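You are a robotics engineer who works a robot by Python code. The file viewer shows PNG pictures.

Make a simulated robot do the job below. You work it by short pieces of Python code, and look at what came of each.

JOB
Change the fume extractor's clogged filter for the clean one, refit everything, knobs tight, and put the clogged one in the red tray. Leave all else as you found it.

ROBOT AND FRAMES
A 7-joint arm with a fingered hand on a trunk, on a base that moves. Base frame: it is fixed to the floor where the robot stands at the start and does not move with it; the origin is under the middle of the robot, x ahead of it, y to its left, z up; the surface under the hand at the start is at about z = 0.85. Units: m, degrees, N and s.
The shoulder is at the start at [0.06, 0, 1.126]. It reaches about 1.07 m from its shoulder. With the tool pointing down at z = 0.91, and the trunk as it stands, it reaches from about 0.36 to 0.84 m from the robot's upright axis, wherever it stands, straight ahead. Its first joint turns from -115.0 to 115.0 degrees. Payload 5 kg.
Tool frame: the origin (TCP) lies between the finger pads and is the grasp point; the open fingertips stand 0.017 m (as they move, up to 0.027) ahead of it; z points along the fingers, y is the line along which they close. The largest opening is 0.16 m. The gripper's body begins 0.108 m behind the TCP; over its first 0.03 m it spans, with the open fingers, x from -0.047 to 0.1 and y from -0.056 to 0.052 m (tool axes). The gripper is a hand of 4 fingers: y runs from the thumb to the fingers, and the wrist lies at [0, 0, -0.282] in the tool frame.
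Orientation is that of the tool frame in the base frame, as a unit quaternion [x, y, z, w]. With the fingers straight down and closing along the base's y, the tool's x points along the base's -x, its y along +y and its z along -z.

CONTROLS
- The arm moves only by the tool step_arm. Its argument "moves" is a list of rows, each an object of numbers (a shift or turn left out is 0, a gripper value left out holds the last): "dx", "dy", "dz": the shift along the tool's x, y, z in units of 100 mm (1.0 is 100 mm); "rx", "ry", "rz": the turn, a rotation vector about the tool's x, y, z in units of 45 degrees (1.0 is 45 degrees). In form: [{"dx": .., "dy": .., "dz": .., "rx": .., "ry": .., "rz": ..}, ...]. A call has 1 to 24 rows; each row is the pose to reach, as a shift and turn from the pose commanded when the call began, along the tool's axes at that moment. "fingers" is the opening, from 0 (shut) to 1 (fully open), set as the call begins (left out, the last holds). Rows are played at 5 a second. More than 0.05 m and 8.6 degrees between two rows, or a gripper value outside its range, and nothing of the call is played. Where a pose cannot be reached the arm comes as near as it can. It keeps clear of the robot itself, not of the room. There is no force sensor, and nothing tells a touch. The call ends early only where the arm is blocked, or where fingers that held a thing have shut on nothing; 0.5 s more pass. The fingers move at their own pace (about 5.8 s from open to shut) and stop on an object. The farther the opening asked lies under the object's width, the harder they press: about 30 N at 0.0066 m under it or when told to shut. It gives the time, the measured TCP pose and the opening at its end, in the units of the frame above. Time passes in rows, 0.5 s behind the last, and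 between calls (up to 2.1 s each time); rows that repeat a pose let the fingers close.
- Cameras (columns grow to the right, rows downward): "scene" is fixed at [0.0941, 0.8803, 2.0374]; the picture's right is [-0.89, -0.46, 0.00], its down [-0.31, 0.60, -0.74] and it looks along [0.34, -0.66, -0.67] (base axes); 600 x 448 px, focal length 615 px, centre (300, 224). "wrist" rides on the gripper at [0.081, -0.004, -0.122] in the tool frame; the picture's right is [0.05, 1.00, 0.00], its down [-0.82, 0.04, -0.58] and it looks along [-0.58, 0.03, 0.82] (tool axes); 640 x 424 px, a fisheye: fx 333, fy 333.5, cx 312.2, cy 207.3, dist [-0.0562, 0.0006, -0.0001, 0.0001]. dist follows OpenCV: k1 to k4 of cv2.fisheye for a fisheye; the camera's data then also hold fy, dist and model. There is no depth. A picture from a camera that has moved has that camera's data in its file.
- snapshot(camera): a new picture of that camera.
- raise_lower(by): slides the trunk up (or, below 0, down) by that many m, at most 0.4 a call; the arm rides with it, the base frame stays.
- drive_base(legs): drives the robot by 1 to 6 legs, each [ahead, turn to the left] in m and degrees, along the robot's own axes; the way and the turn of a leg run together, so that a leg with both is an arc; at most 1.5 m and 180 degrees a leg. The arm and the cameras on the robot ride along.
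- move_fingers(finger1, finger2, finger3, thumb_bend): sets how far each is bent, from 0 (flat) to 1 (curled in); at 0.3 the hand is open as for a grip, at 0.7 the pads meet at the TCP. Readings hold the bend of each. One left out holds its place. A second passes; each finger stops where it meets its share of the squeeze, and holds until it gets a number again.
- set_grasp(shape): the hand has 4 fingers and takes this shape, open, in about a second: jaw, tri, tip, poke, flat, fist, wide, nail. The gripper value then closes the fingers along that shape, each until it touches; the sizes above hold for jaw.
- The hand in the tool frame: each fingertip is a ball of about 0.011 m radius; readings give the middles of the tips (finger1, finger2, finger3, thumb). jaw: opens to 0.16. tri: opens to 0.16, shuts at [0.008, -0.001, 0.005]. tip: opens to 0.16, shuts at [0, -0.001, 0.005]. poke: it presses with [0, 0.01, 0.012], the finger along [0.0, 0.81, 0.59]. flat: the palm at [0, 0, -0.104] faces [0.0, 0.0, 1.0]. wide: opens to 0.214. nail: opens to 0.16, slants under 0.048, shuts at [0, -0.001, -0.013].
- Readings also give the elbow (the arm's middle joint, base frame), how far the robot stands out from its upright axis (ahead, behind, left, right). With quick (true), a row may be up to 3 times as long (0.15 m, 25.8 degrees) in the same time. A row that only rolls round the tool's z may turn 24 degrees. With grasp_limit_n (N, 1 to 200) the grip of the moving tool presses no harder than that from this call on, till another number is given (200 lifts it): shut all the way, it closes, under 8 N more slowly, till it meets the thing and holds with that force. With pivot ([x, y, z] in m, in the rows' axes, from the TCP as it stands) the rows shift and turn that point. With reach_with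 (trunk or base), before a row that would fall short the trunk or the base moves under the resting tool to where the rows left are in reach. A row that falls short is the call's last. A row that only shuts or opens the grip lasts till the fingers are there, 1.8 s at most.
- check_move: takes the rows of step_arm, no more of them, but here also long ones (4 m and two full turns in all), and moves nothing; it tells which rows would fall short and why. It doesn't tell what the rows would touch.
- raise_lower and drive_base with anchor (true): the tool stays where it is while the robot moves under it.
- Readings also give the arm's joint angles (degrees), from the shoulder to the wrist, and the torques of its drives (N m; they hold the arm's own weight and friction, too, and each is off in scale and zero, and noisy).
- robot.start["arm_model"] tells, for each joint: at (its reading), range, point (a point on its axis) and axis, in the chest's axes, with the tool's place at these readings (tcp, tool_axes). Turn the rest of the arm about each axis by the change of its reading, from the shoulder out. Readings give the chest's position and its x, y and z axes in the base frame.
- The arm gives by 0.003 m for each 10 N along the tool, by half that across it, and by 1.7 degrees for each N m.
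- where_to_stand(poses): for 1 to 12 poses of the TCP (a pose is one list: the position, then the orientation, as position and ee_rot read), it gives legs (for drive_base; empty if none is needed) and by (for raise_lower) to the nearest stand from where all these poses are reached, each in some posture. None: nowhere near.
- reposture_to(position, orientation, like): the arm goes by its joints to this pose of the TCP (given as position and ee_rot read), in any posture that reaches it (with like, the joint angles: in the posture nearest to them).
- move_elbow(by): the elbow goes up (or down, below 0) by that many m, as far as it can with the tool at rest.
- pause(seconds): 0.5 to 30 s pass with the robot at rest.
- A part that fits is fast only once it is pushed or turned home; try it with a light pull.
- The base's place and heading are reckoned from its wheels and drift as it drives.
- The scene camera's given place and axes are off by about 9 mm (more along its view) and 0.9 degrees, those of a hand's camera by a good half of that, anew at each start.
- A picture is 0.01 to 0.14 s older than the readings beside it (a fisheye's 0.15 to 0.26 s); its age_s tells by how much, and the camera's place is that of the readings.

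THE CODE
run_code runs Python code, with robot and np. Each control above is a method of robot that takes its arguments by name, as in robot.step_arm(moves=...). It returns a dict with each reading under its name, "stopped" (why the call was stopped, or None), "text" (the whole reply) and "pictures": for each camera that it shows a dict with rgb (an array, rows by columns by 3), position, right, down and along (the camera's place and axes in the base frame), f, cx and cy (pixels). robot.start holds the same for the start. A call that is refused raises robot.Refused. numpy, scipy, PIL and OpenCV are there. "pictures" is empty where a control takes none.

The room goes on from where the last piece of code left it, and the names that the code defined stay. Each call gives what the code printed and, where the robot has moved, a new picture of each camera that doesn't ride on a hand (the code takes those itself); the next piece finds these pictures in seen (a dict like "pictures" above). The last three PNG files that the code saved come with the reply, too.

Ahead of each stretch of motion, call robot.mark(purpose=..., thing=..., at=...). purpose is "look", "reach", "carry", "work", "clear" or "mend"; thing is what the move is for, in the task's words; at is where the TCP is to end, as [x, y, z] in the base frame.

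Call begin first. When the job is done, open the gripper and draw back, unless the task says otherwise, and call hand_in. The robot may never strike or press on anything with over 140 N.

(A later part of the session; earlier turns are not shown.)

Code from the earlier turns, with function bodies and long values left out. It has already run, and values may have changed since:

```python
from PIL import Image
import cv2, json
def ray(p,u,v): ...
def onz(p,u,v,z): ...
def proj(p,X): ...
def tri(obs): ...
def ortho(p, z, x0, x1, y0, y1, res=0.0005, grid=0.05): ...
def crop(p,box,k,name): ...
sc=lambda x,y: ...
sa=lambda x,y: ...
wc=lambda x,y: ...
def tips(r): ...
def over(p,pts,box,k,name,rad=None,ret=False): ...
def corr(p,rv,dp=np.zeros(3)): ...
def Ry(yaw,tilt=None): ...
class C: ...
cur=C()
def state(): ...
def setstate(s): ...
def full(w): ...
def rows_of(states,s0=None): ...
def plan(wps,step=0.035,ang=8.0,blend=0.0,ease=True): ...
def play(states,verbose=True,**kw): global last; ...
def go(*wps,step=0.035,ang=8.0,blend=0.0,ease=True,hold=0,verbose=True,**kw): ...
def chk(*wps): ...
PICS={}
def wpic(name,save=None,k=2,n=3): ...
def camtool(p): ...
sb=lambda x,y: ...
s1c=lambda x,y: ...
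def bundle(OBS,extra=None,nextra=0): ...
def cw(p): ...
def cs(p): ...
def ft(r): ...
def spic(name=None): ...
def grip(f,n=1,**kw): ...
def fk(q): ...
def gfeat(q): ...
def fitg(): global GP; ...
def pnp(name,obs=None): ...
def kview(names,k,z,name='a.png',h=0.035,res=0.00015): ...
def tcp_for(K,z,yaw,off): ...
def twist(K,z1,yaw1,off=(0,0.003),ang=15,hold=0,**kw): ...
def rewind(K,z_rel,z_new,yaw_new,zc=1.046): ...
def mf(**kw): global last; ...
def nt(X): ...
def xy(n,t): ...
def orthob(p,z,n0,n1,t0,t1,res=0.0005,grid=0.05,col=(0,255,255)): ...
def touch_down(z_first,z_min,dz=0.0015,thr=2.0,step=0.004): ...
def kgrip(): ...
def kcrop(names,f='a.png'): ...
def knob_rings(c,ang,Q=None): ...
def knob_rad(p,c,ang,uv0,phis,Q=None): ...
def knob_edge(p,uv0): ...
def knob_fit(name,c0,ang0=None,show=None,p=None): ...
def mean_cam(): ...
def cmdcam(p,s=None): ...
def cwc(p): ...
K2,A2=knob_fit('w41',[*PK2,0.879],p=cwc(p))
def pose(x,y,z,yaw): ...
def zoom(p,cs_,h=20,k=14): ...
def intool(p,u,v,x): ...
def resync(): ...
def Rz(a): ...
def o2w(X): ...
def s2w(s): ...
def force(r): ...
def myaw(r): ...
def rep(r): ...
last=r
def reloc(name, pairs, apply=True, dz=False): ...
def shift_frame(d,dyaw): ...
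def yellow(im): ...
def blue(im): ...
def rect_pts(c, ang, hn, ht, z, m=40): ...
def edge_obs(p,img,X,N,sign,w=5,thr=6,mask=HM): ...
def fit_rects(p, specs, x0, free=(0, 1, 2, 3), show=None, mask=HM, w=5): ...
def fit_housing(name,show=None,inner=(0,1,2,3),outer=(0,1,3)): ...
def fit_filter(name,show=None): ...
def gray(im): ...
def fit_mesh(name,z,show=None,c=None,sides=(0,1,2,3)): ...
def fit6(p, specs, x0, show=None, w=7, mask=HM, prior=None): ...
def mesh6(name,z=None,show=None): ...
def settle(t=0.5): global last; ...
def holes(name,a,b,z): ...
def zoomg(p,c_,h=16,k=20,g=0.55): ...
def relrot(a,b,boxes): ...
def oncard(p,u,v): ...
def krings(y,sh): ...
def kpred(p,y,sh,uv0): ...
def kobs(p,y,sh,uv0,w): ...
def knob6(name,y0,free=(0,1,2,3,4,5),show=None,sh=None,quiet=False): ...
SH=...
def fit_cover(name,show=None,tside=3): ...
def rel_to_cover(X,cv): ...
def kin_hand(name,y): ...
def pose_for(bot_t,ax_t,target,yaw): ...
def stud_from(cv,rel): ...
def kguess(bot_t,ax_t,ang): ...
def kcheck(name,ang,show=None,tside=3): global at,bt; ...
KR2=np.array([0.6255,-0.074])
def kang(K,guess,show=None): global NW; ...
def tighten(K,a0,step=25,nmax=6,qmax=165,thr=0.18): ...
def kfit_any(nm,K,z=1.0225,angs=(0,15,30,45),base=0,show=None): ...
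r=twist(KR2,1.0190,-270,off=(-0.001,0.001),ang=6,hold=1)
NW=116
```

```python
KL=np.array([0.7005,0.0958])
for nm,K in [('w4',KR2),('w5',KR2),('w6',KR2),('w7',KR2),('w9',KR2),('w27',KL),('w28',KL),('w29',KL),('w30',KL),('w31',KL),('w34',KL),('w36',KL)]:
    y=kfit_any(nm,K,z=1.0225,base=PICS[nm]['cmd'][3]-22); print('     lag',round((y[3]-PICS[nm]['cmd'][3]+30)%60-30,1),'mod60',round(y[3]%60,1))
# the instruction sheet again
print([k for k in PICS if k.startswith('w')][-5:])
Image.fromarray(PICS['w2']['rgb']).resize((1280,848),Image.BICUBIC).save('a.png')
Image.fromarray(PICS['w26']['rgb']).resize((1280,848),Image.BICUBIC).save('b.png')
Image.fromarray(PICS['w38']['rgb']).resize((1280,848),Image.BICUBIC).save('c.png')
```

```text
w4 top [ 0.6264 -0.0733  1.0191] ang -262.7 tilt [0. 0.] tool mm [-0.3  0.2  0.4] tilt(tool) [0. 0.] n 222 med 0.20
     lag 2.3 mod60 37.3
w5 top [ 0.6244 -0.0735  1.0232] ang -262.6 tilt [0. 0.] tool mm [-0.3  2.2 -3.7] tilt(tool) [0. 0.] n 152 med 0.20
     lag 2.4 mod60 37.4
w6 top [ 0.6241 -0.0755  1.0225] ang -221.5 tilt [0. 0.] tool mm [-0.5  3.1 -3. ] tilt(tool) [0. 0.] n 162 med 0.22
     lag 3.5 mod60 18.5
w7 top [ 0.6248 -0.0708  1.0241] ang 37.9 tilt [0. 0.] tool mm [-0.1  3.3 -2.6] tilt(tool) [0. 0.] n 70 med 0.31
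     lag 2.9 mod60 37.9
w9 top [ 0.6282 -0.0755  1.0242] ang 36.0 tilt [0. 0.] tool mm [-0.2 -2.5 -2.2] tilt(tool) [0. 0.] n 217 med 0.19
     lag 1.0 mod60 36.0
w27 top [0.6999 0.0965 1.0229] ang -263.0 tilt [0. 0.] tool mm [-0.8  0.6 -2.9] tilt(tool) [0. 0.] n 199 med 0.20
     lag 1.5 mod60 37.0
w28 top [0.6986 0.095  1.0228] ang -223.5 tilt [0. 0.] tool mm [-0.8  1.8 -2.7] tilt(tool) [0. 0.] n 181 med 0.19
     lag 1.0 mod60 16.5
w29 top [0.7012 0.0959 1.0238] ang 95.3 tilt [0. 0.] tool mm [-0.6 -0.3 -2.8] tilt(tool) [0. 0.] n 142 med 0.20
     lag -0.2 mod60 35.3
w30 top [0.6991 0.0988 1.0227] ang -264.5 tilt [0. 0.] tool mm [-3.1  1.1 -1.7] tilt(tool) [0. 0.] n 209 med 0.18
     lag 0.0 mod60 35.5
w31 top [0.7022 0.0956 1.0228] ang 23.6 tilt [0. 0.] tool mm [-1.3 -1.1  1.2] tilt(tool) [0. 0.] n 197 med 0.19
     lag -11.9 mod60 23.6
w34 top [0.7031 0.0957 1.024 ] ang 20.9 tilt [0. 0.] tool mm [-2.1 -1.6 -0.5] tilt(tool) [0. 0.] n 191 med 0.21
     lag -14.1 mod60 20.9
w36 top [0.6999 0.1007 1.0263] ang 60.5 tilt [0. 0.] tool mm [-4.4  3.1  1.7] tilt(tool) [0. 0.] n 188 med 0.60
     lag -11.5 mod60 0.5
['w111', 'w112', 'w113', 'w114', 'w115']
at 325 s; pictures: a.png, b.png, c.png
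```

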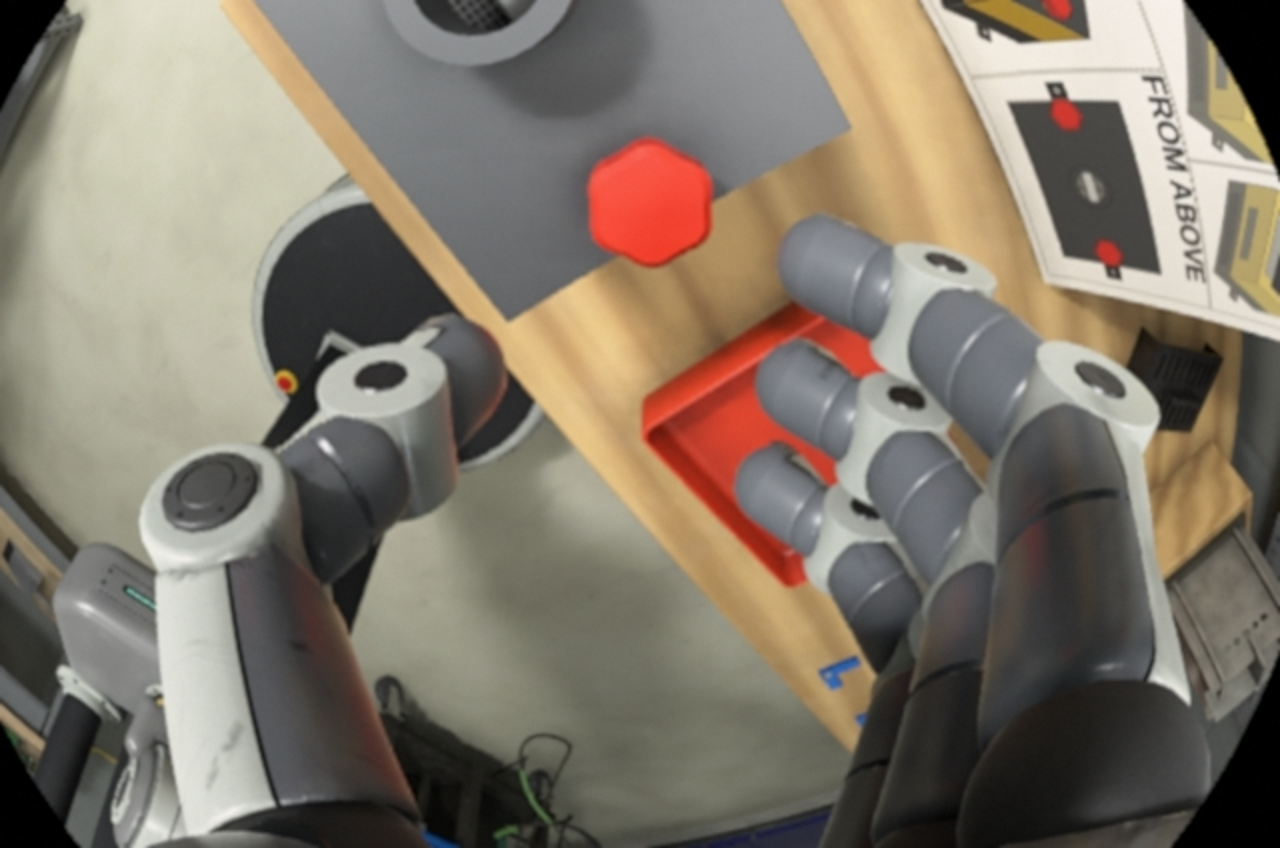

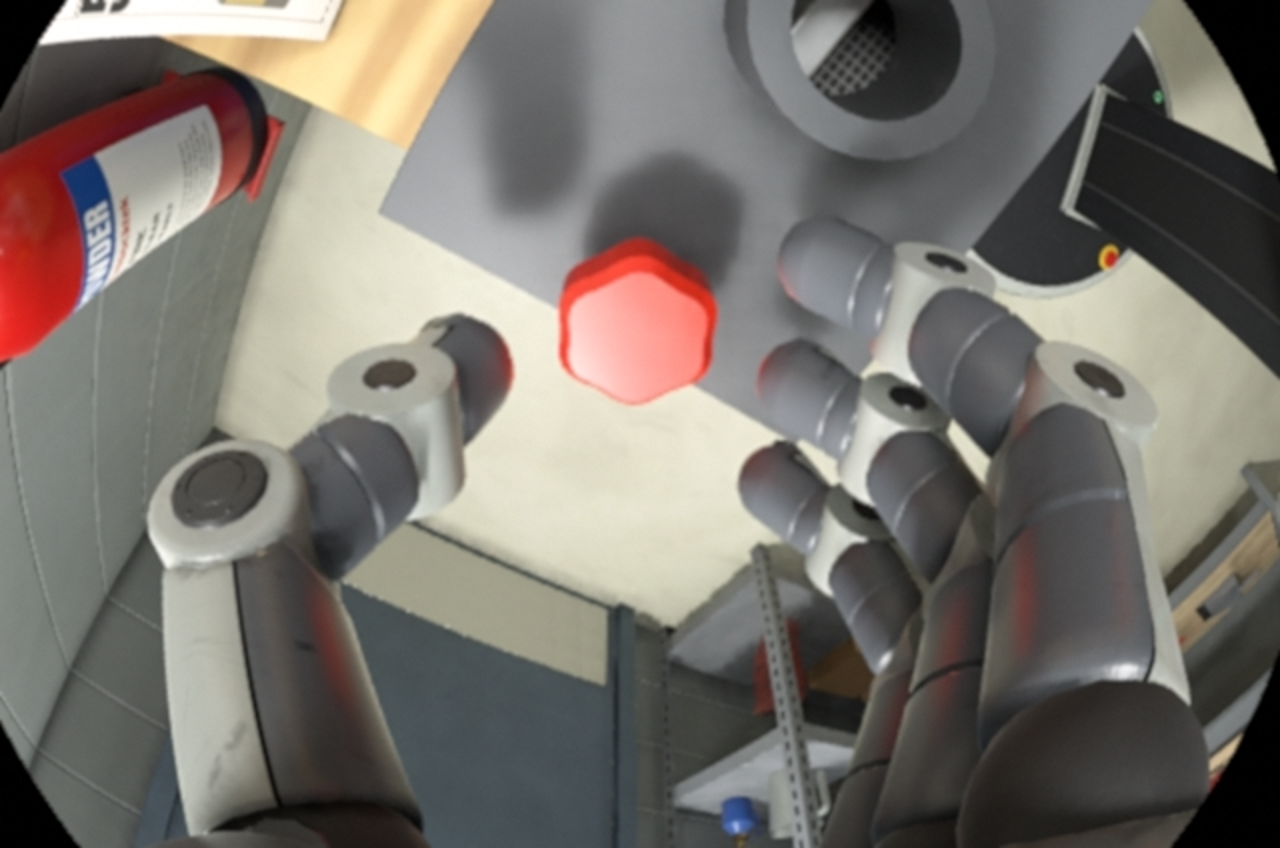

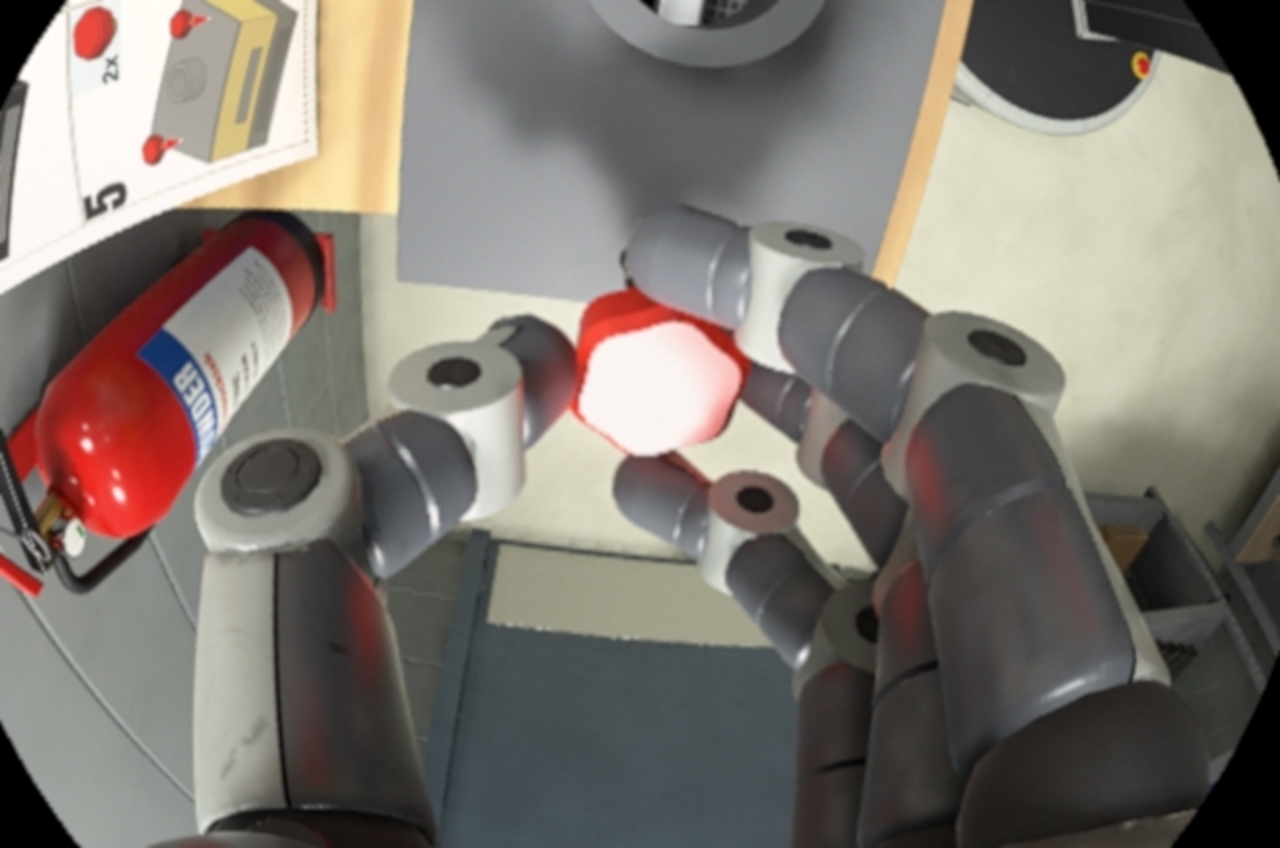

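```python
for nm in ['w101','w115','w105']:
    try: c,a=knob_fit(nm,[*K2[:2],0.880],p=cwc(PICS[nm]))
    except Exception as e: print(e)
robot.mark(purpose='clear',thing='right knob',at=[*KR2,1.0190])
s=state(); s[:2]=KR2
r=go(s,ease=False,hold=4,fingers=0.34); ft(r)
wpic('w116',save='w116.png'); y=kfit_any('w116',KR2,base=-235,show='kt.png'); NW=117
```

```text
w101 centre [ 0.489  -0.1132  0.88  ] lobe ang 25.5 rel. hand -22.2 dr px -0.24 med res 0.32 in tool mm [ -4.2 142.9 142.5]
w115 centre [ 0.487  -0.1122  0.88  ] lobe ang 25.6 rel. hand -4.4 dr px -0.05 med res 0.38 in tool mm [ 37.2 139.5 139. ]
w105 centre [ 0.4883 -0.1118  0.88  ] lobe ang 59.2 rel. hand 24.2 dr px -0.2 med res 0.72 in tool mm [ 25.7 140.9 141. ]
t 326.8 stop None pos [ 0.6256 -0.0755  1.0198] err mm [ 0.1 -1.5  0.8] yaw -270.0 roterr [-0.24  0.08  0.08] open 0.0548 q7 168.0 F [ 0.18  0.13  0.09 -0.05]
   bend [0.57, 0.56, 0.57, 0.56] tips [[0.0293, 0.0369, 0.0061], [-0.0003, 0.0386, 0.0061], [-0.0296, 0.0371, 0.0056], [-0.0002, -0.0405, 0.004]]
w116 top [ 0.6256 -0.0714  1.0222] ang -214.9 tilt [0. 0.] tool mm [-2.6 -0.1 -3.2] tilt(tool) [0. 0.] n 219 med 0.10
at 327 s; pictures: scene, w116.png, kt.png
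```

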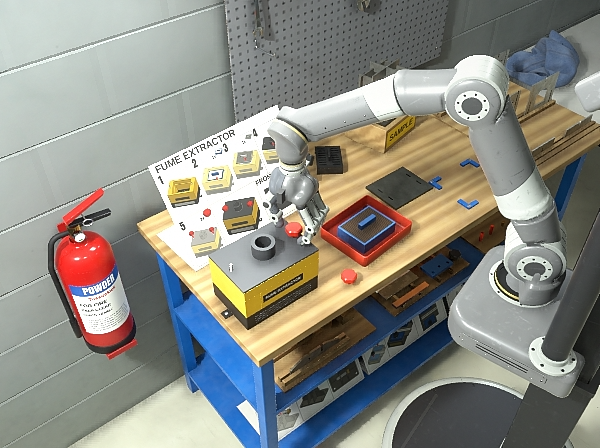

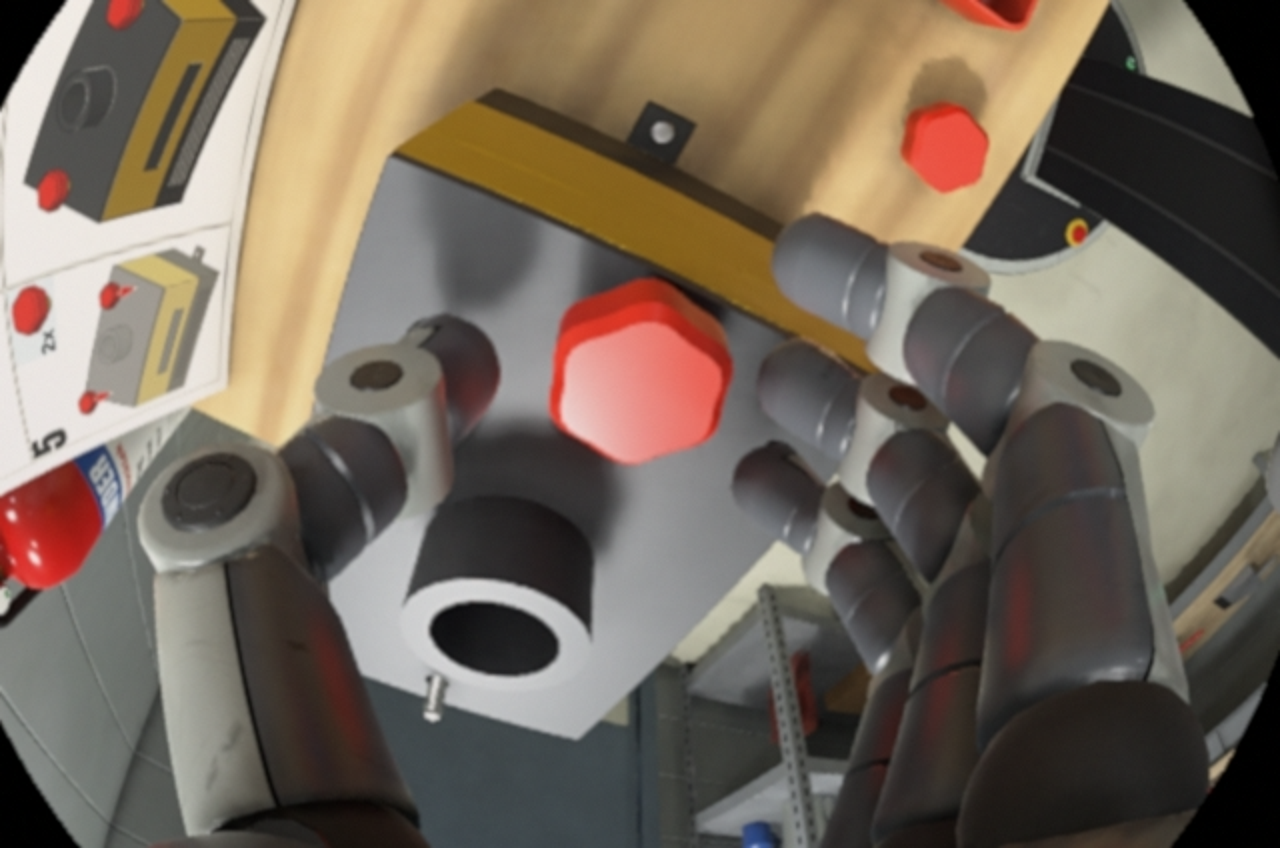

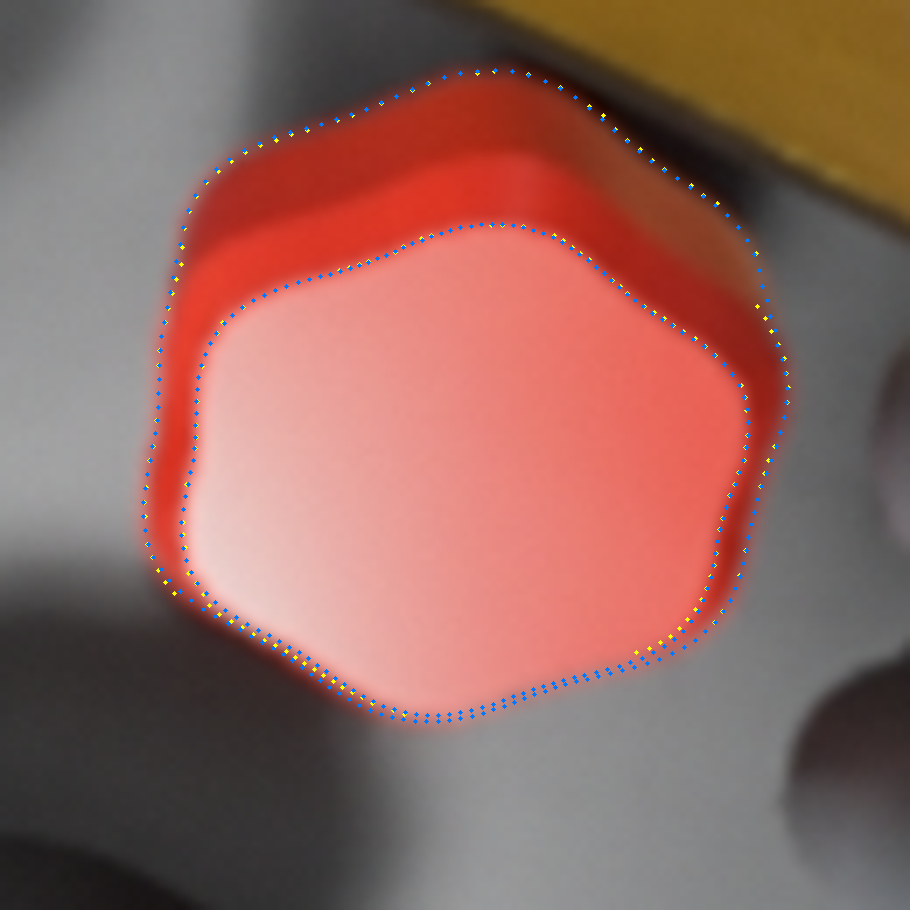

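```python
K2n=np.array([0.4905,-0.1155]); YA=27.0
h=tcp_for(K2n,0.915,YA,(0,0.003))
wps=[[*KR2,1.052,-266],[0.56,-0.10,1.06,-130],[h[0]+0.004,h[1],1.03,5],[h[0],h[1],0.97,YA],h]
c=chk(*wps)
if 'every row' in c['text']:
    robot.mark(purpose='reach',thing='left knob',at=[h[0],h[1],0.879])
    r=go(*wps,step=0.02,ang=20,blend=0.7,hold=2,quick=True)
    wpic('w117',save='w117.png'); NW=118
    c2,a2=knob_fit('w117',[*K2n,0.880],p=cwc(PICS['w117']),show='kt.png')
    yk,_=knob6('w117',[*c2,a2,0,0])
```

```text
every row is in reach
fingertips at the last pose, as now bent (base frame): [[0.445, -0.104, 0.909], [0.471, -0.09, 0.909], [0.499, -0.077, 0.909], [0.506, -0.16, 0.911]]
t 331.8 stop None pos [ 0.494  -0.1185  0.914 ] err mm [ 2.1 -0.3 -1. ] yaw 27.0 roterr [ 0.14 -0.08  0.06] open 0.0547 q7 -112.5 F [ 0.13 -0.06  0.36 -0.05]
w117 centre [ 0.4885 -0.1179  0.88  ] lobe ang 27.9 rel. hand 0.9 dr px 0.12 med res 0.37 in tool mm [ 2.9  1.7 35. ]
w117 top [ 0.4892 -0.1171  0.8782] ang 27.4 tilt [-1.  -0.2] tool mm [ 1.9  2.1 36.8] tilt(tool) [1.  0.2] n 198 med 0.13
at 332 s; pictures: scene, w117.png, kt.png
```

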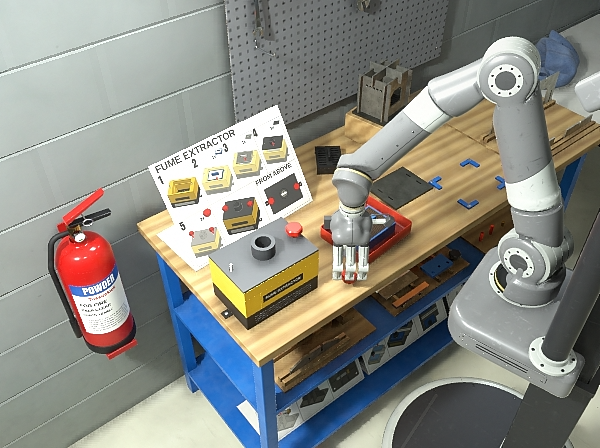

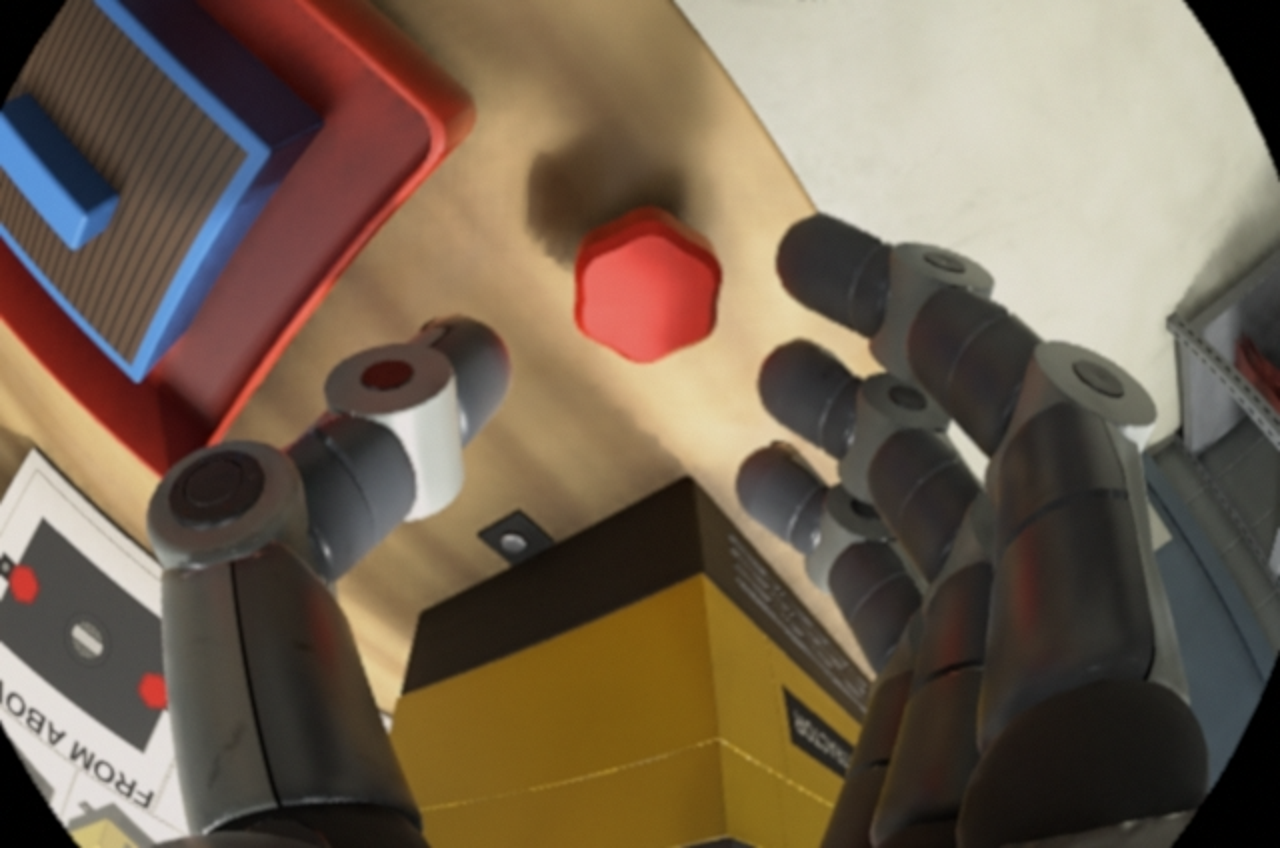

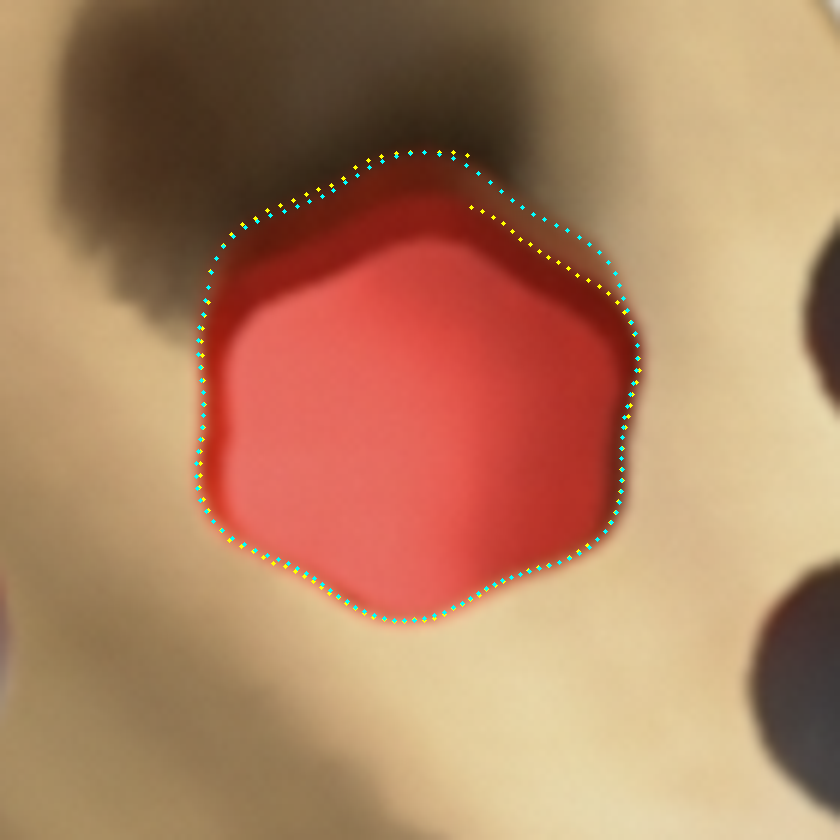

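```python
K2n=np.array([0.4888,-0.1175]); YA=27.6
h=tcp_for(K2n,0.8785,YA,(0,0.003))
r=go(h,step=0.012,hold=2,fingers=0.32); ft(r)
wpic('w118',save='w118.png'); NW=119
yk,_=knob6('w118',[*K2n,0.88,YA,0,0],show='kt.png')
```

```text
t 333.4 stop None pos [ 0.491  -0.1196  0.8785] err mm [0.8 0.6 0. ] yaw 27.6 roterr [ 0.36 -0.03 -0.21] open 0.0514 q7 -108.2 F [-0.07  0.3   0.04  0.  ]
   bend [0.57, 0.57, 0.57, 0.57] tips [[0.0299, 0.0357, 0.0055], [-0.0001, 0.0366, 0.006], [-0.0297, 0.0361, 0.0064], [-0.0005, -0.0382, 0.004]]
w118 top [ 0.4914 -0.1158  0.8792] ang 27.8 tilt [-0.4 -0. ] tool mm [-3.1  3.3 -0.7] tilt(tool) [0.4 0.2] n 190 med 0.12
at 333 s; pictures: scene, w118.png, kt.png
```

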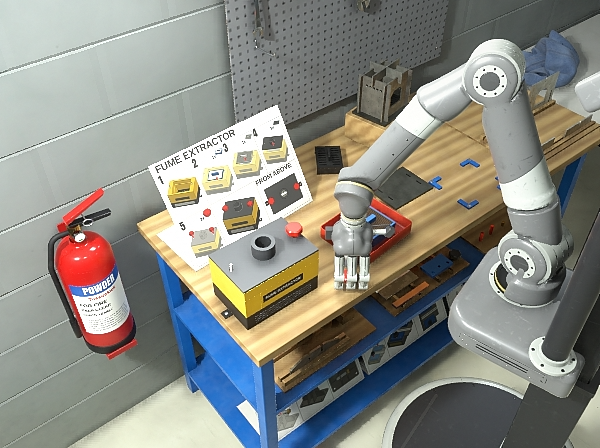

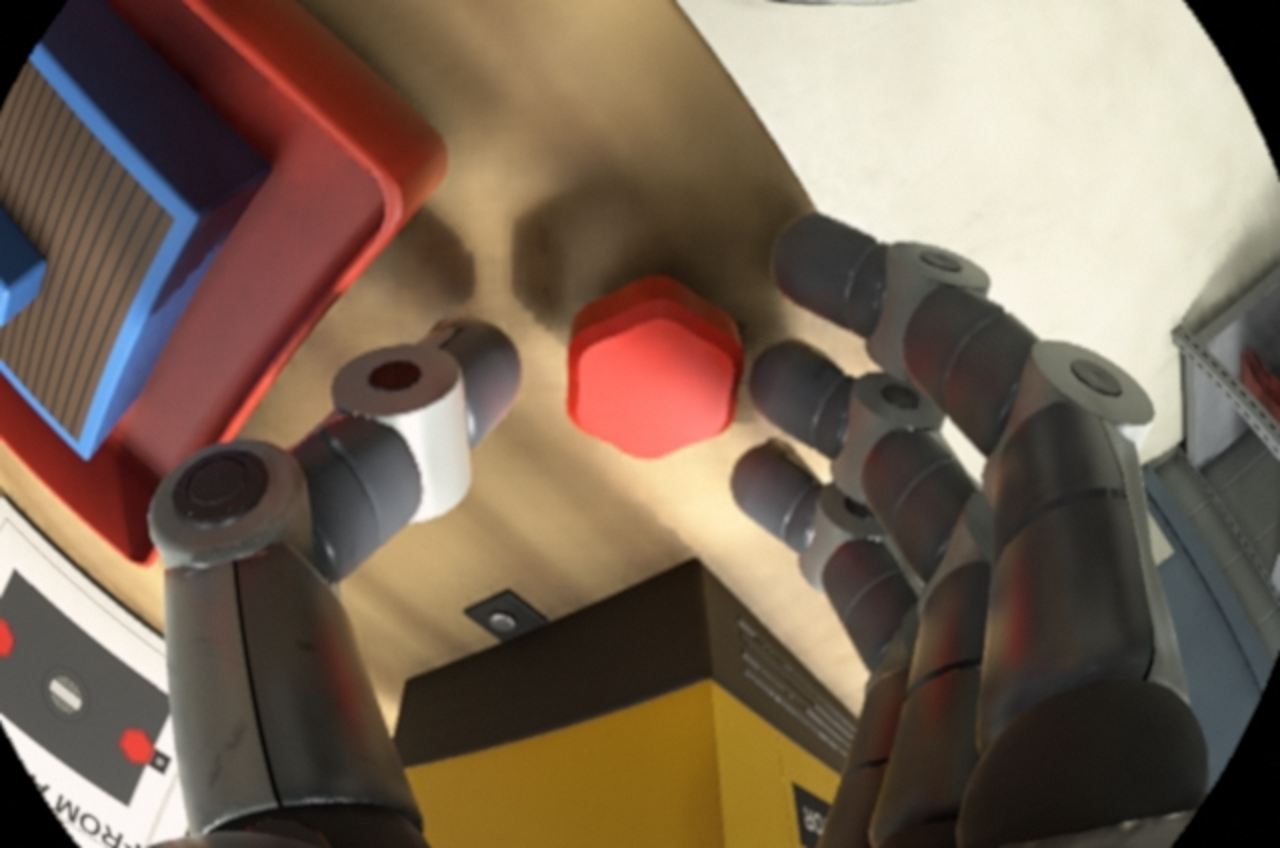

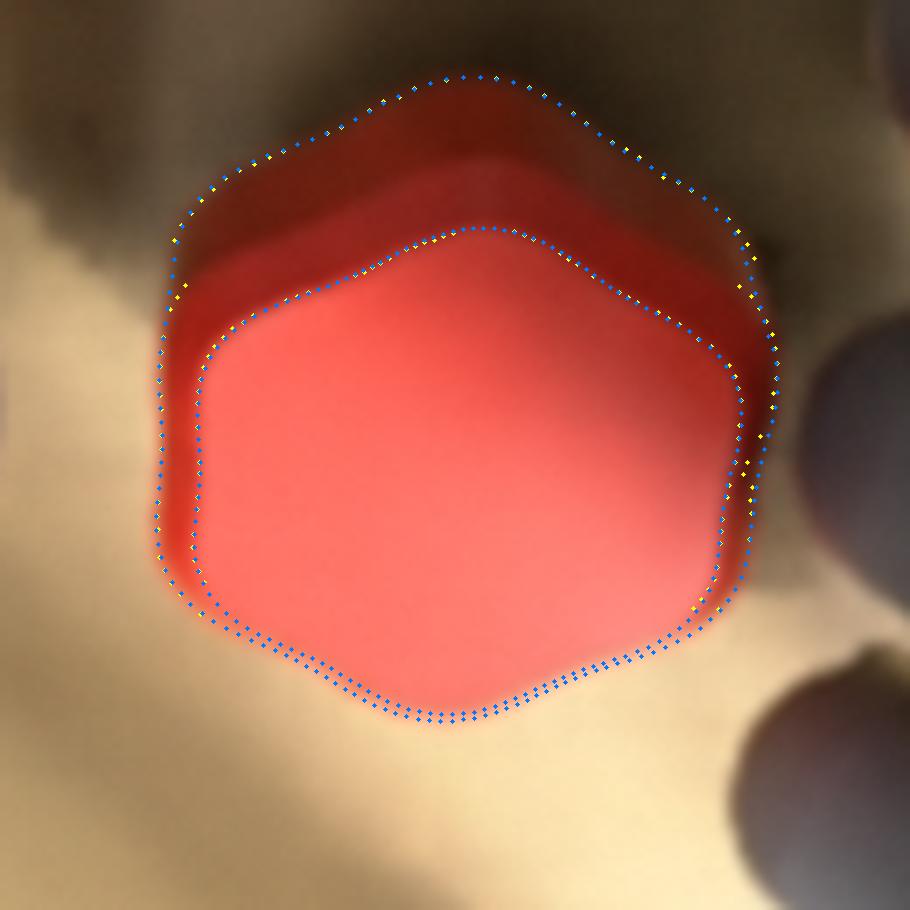

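```python
K2n=yk[:2].copy()
h=tcp_for(K2n,0.8785,YA,(-0.0007,0.0035))
r=go(h,ease=False,hold=0)
mf(finger2=0.70,thumb_bend=0.631)
wpic('w119',save='w119.png'); NW=120
yk,_=knob6('w119',[*K2n,0.88,YA,0,0],show='kt.png')
```

```text
t 334.1 stop None pos [ 0.4918 -0.1198  0.879 ] err mm [-0.6 -0.6  0.5] yaw 27.6 roterr [ 0.36 -0.03 -0.21] open 0.0514 q7 -108.0 F [ 0.71  0.35 -2.6  -0.1 ]
t 335.4 stop None pos [ 0.4928 -0.1196  0.8802] err mm [ 0.4 -0.3  1.7] yaw 27.6 roterr [ 0.25 -0.06  0.04] open 0.0523 q7 -108.3 F [-0.57  0.77 -5.9   0.05]
   bend [0.57, 0.57, 0.57, 0.64] tips [[0.0299, 0.0357, 0.0055], [0.0006, 0.0325, 0.0115], [-0.0297, 0.0361, 0.0064], [0.0002, -0.0235, 0.0041]]
w119 top [ 0.49   -0.115   0.8787] ang 30.1 tilt [-3.7 -1.6] tool mm [ 0.2  4.9 -0.2] tilt(tool) [4.1 0.3] n 163 med 0.19
at 335 s; pictures: scene, w119.png, kt.png
```

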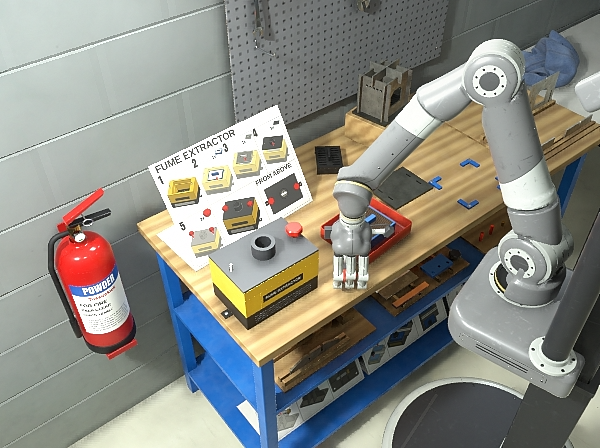

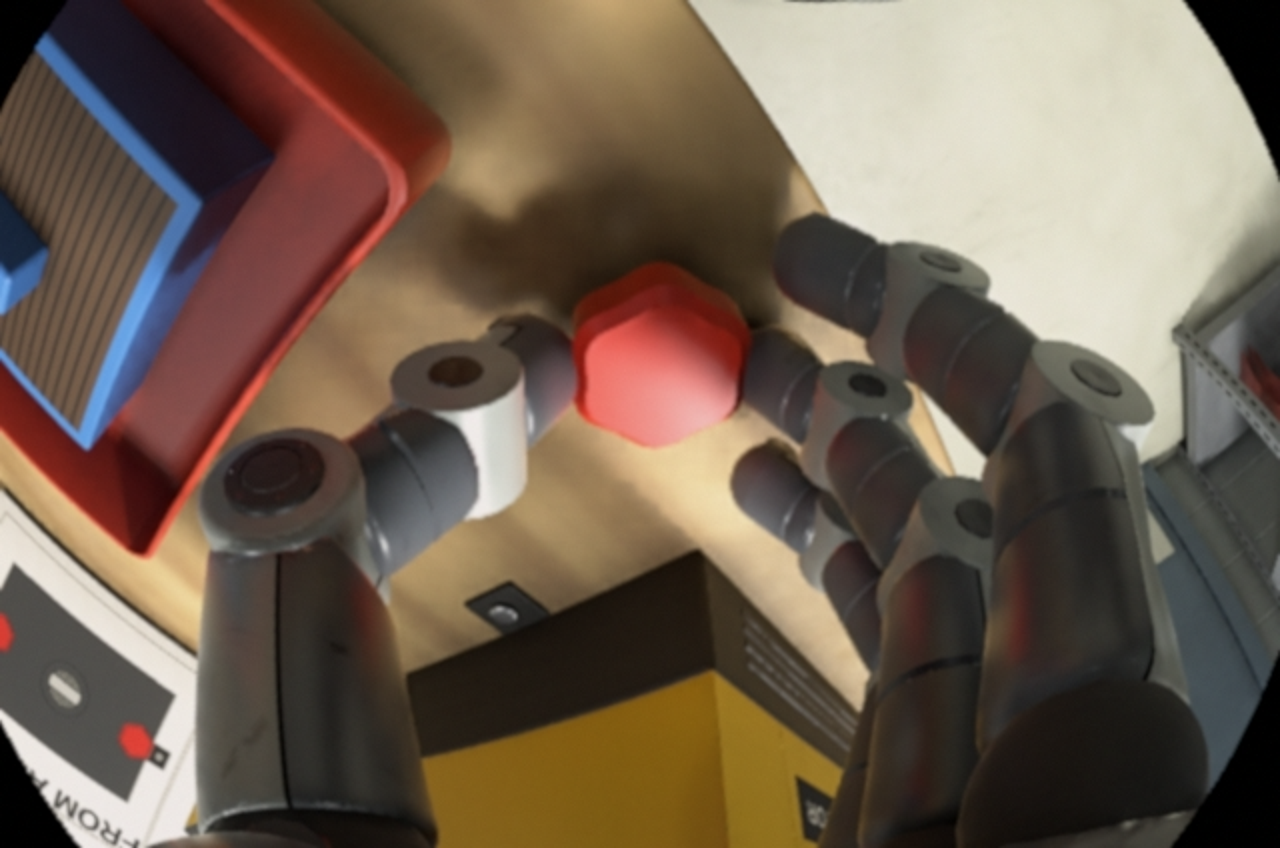

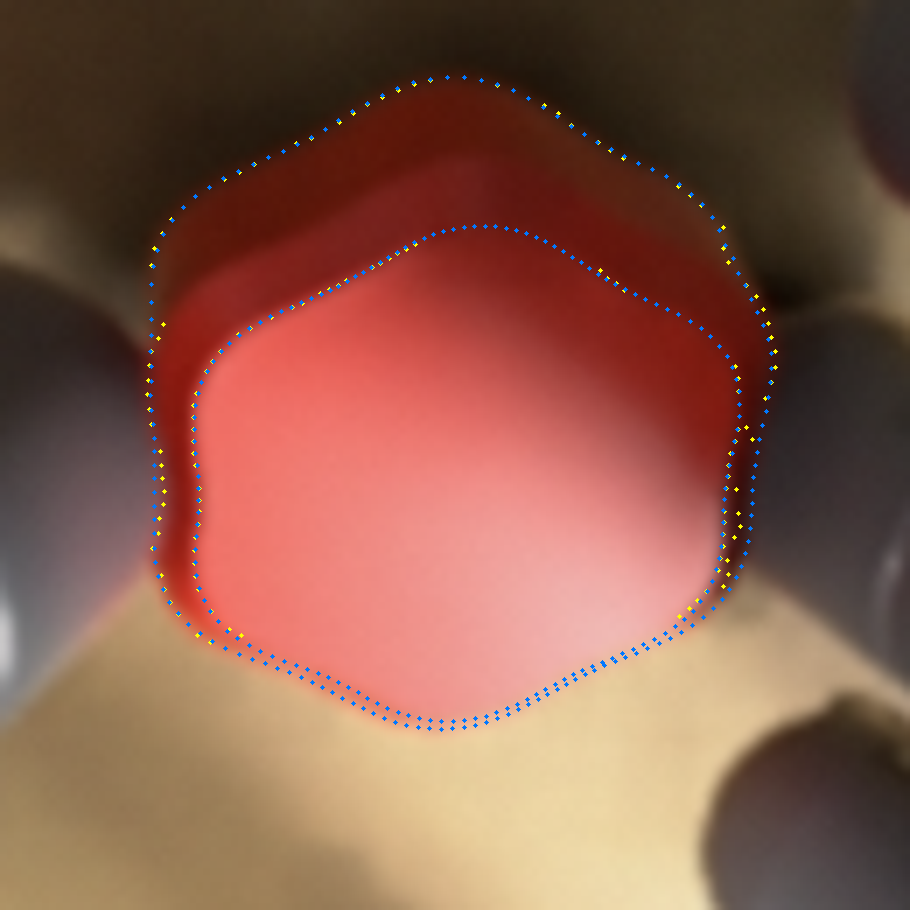

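```python
cor=np.r_[xy(0.603-0.075,0.272-0.110),0.994]
print(cor, Ry(cur.yaw).inv().apply(cor-cur.p))
KLn=np.array([0.6995,0.0955])
for yw in (47,60,66,75):
    c=chk([*cur.p[:2],1.07,40],[*KLn,1.062,yw]); 
print(c['text'])
```

```text
[ 0.5489 -0.061   0.994 ] [-0.0771  0.0254 -0.1155]
every row is in reach
fingertips at the last pose, as now bent (base frame): [[0.651, 0.091, 1.056], [0.674, 0.111, 1.05], [0.693, 0.134, 1.055], [0.716, 0.071, 1.058]]
every row is in reach
fingertips at the last pose, as now bent (base frame): [[0.652, 0.08, 1.056], [0.67, 0.105, 1.05], [0.682, 0.132, 1.055], [0.719, 0.076, 1.058]]
every row is in reach
fingertips at the last pose, as now bent (base frame): [[0.653, 0.076, 1.056], [0.668, 0.102, 1.05], [0.678, 0.13, 1.055], [0.72, 0.078, 1.058]]
every row is in reach
fingertips at the last pose, as now bent (base frame): [[0.655, 0.069, 1.056], [0.666, 0.097, 1.05], [0.672, 0.126, 1.055], [0.721, 0.081, 1.058]]
every row is in reach
fingertips at the last pose, as now bent (base frame): [[0.655, 0.069, 1.056], [0.666, 0.097, 1.05], [0.672, 0.126, 1.055], [0.721, 0.081, 1.058]]
at 335 s; pictures: scene
```

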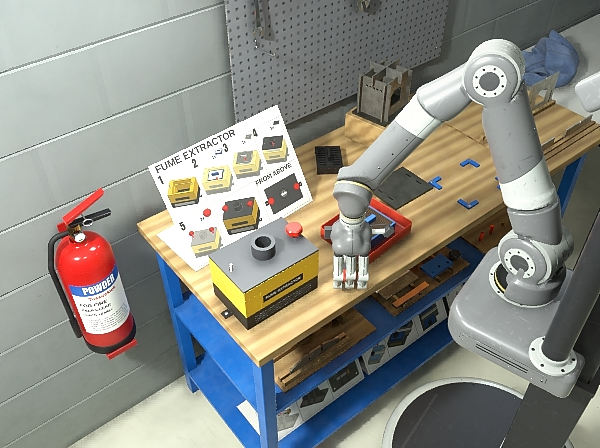

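```python
bt,at=kin_hand('w119',yk)
YI=66.0
tp=pose_for(bt,at,[*KLn,1.034],YI); print(tp)
robot.mark(purpose='carry',thing='left knob',at=[*KLn,1.025])
x0=cur.p.copy()
r=go([x0[0],x0[1],0.89,YA],step=0.006,ease=False)
r=go([x0[0]-0.004,x0[1],1.04,YA+3],[0.56,-0.02,1.085,45],[tp[0],tp[1],1.078,YI,*tp[4:]],tp,step=0.03,blend=0.8,hold=3); ft(r)
wpic('w120',save='w120.png'); NW=121
yk,_=knob6('w120',kguess(bt,at,YI+2.5),show='kt.png')
```

```text
[ 0.704   0.0937  1.0609 66.      1.9026  3.6114 -0.    ]
t 336.1 stop None pos [ 0.4911 -0.1175  0.8889] err mm [-1.3  1.7 -1.1] yaw 27.6 roterr [ 0.25 -0.06  0.04] open 0.0523 q7 -109.5 F [-0.76  0.12  1.13 -0.04]
t 340.2 stop None pos [0.7035 0.0919 1.0601] err mm [-0.5 -1.8 -0.8] yaw 66.0 roterr [ 0.31 -0.1  -0.03] open 0.0523 q7 -153.7 F [ 0.04 -0.02  0.55 -0.1 ]
   bend [0.57, 0.57, 0.57, 0.64] tips [[0.0299, 0.0357, 0.0055], [0.0006, 0.0325, 0.0115], [-0.0297, 0.0361, 0.0064], [0.0002, -0.0235, 0.0041]]
w120 top [0.6982 0.0962 1.0612] ang 68.2 tilt [-0.3 -3.9] tool mm [0.1 6.3 0.2] tilt(tool) [ 3.7 -1.3] n 215 med 0.28
at 340 s; pictures: scene, w120.png, kt.png
```

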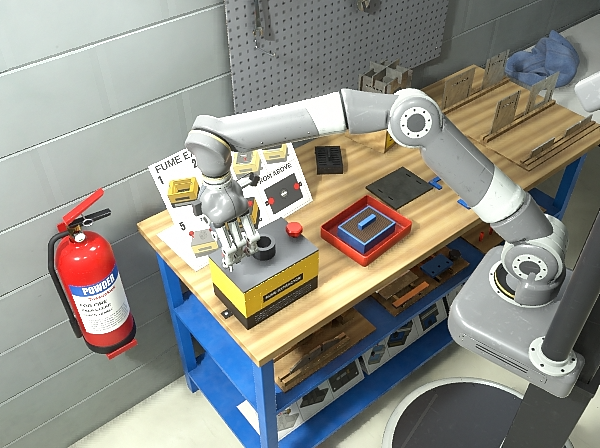

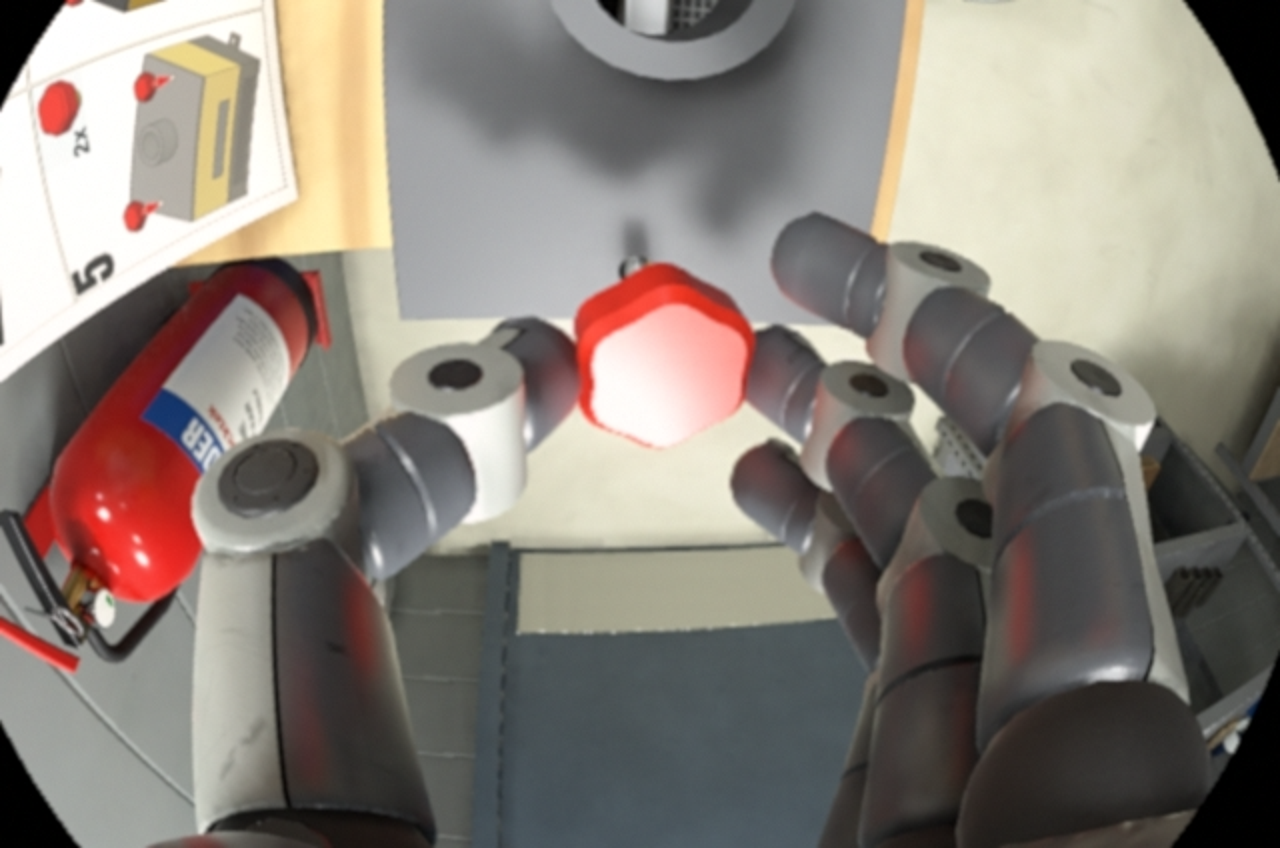

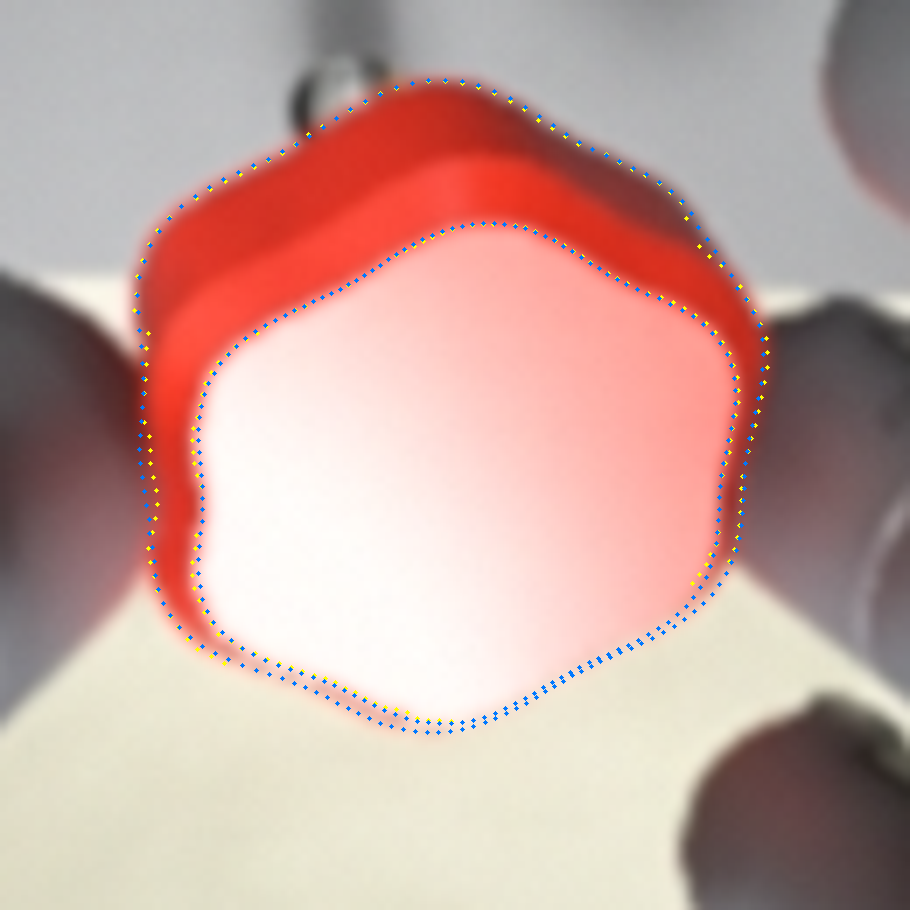

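```python
cv=fit_cover('w120',show='cv.png',tside=2)
bt,at=kin_hand('w120',yk)
bot=cur.p+Ry(cur.yaw,cur.tilt).apply(bt);print('bottom rel cover',rel_to_cover(bot,cv))
for nm,a in (('w31',23.6),('w34',21)):
    y,_=knob6(nm,[0.7022,0.0956,1.023,a,0,0]); c_=fit_cover(nm,tside=2,show='cv2.png'); print(nm,rel_to_cover(y[:3],c_))
p=cwc(PICS['w120']); S=stud_from(cv,(0.0002,0.092)); print(S)
th=np.linspace(0,2*np.pi,40)
box=(290,110,350,160);k=16
im=np.array(Image.fromarray(p['rgb']).crop(box).resize(((box[2]-box[0])*k,(box[3]-box[1])*k),Image.BICUBIC))
for rr,col in((0.004,(0,255,0)),(0.0058,(0,120,255))):
    for q in proj(p,np.c_[S[0]+rr*np.cos(th),S[1]+rr*np.sin(th),np.full(40,0.994+cv[3])]):
        q=(q+.5-box[:2])*k; cv2.circle(im,(int(q[0]),int(q[1])),2,col,-1)
Image.fromarray(im).save('st.png')
```

```text
  fit [ 0.6046  0.2751 -0.1233  0.0014] n [32, 9] rms 0.15
bottom rel cover [-0.0005  0.0911  0.0383]
w31 top [0.7022 0.0957 1.0228] ang 23.5 tilt [-0.6  0. ] tool mm [-1.3 -1.1  1.2] tilt(tool) [0.5 0.4] n 195 med 0.20
  fit [0.6062 0.2751 0.2725 0.0008] n [27, 0] rms 0.17
w31 [0.0007 0.0915 0.0281]
w34 top [0.7031 0.0957 1.0241] ang 20.7 tilt [-0.7  0. ] tool mm [-2.  -1.6 -0.6] tilt(tool) [0.6 0.5] n 192 med 0.19
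numpy/_core/fromnumeric.py:3860: RuntimeWarning: Mean of empty slice.
  return _methods._mean(a, axis=axis, dtype=dtype,
numpy/_core/_methods.py:144: RuntimeWarning: invalid value encountered in scalar divide
  ret = ret.dtype.type(ret / rcount)
  fit [0.603 0.272 0.3   0.   ] n [0, 0] rms nan
w34 [0.0047 0.095  0.0301]
[0.701  0.0966]
at 340 s; pictures: cv.png, cv2.png, st.png
```

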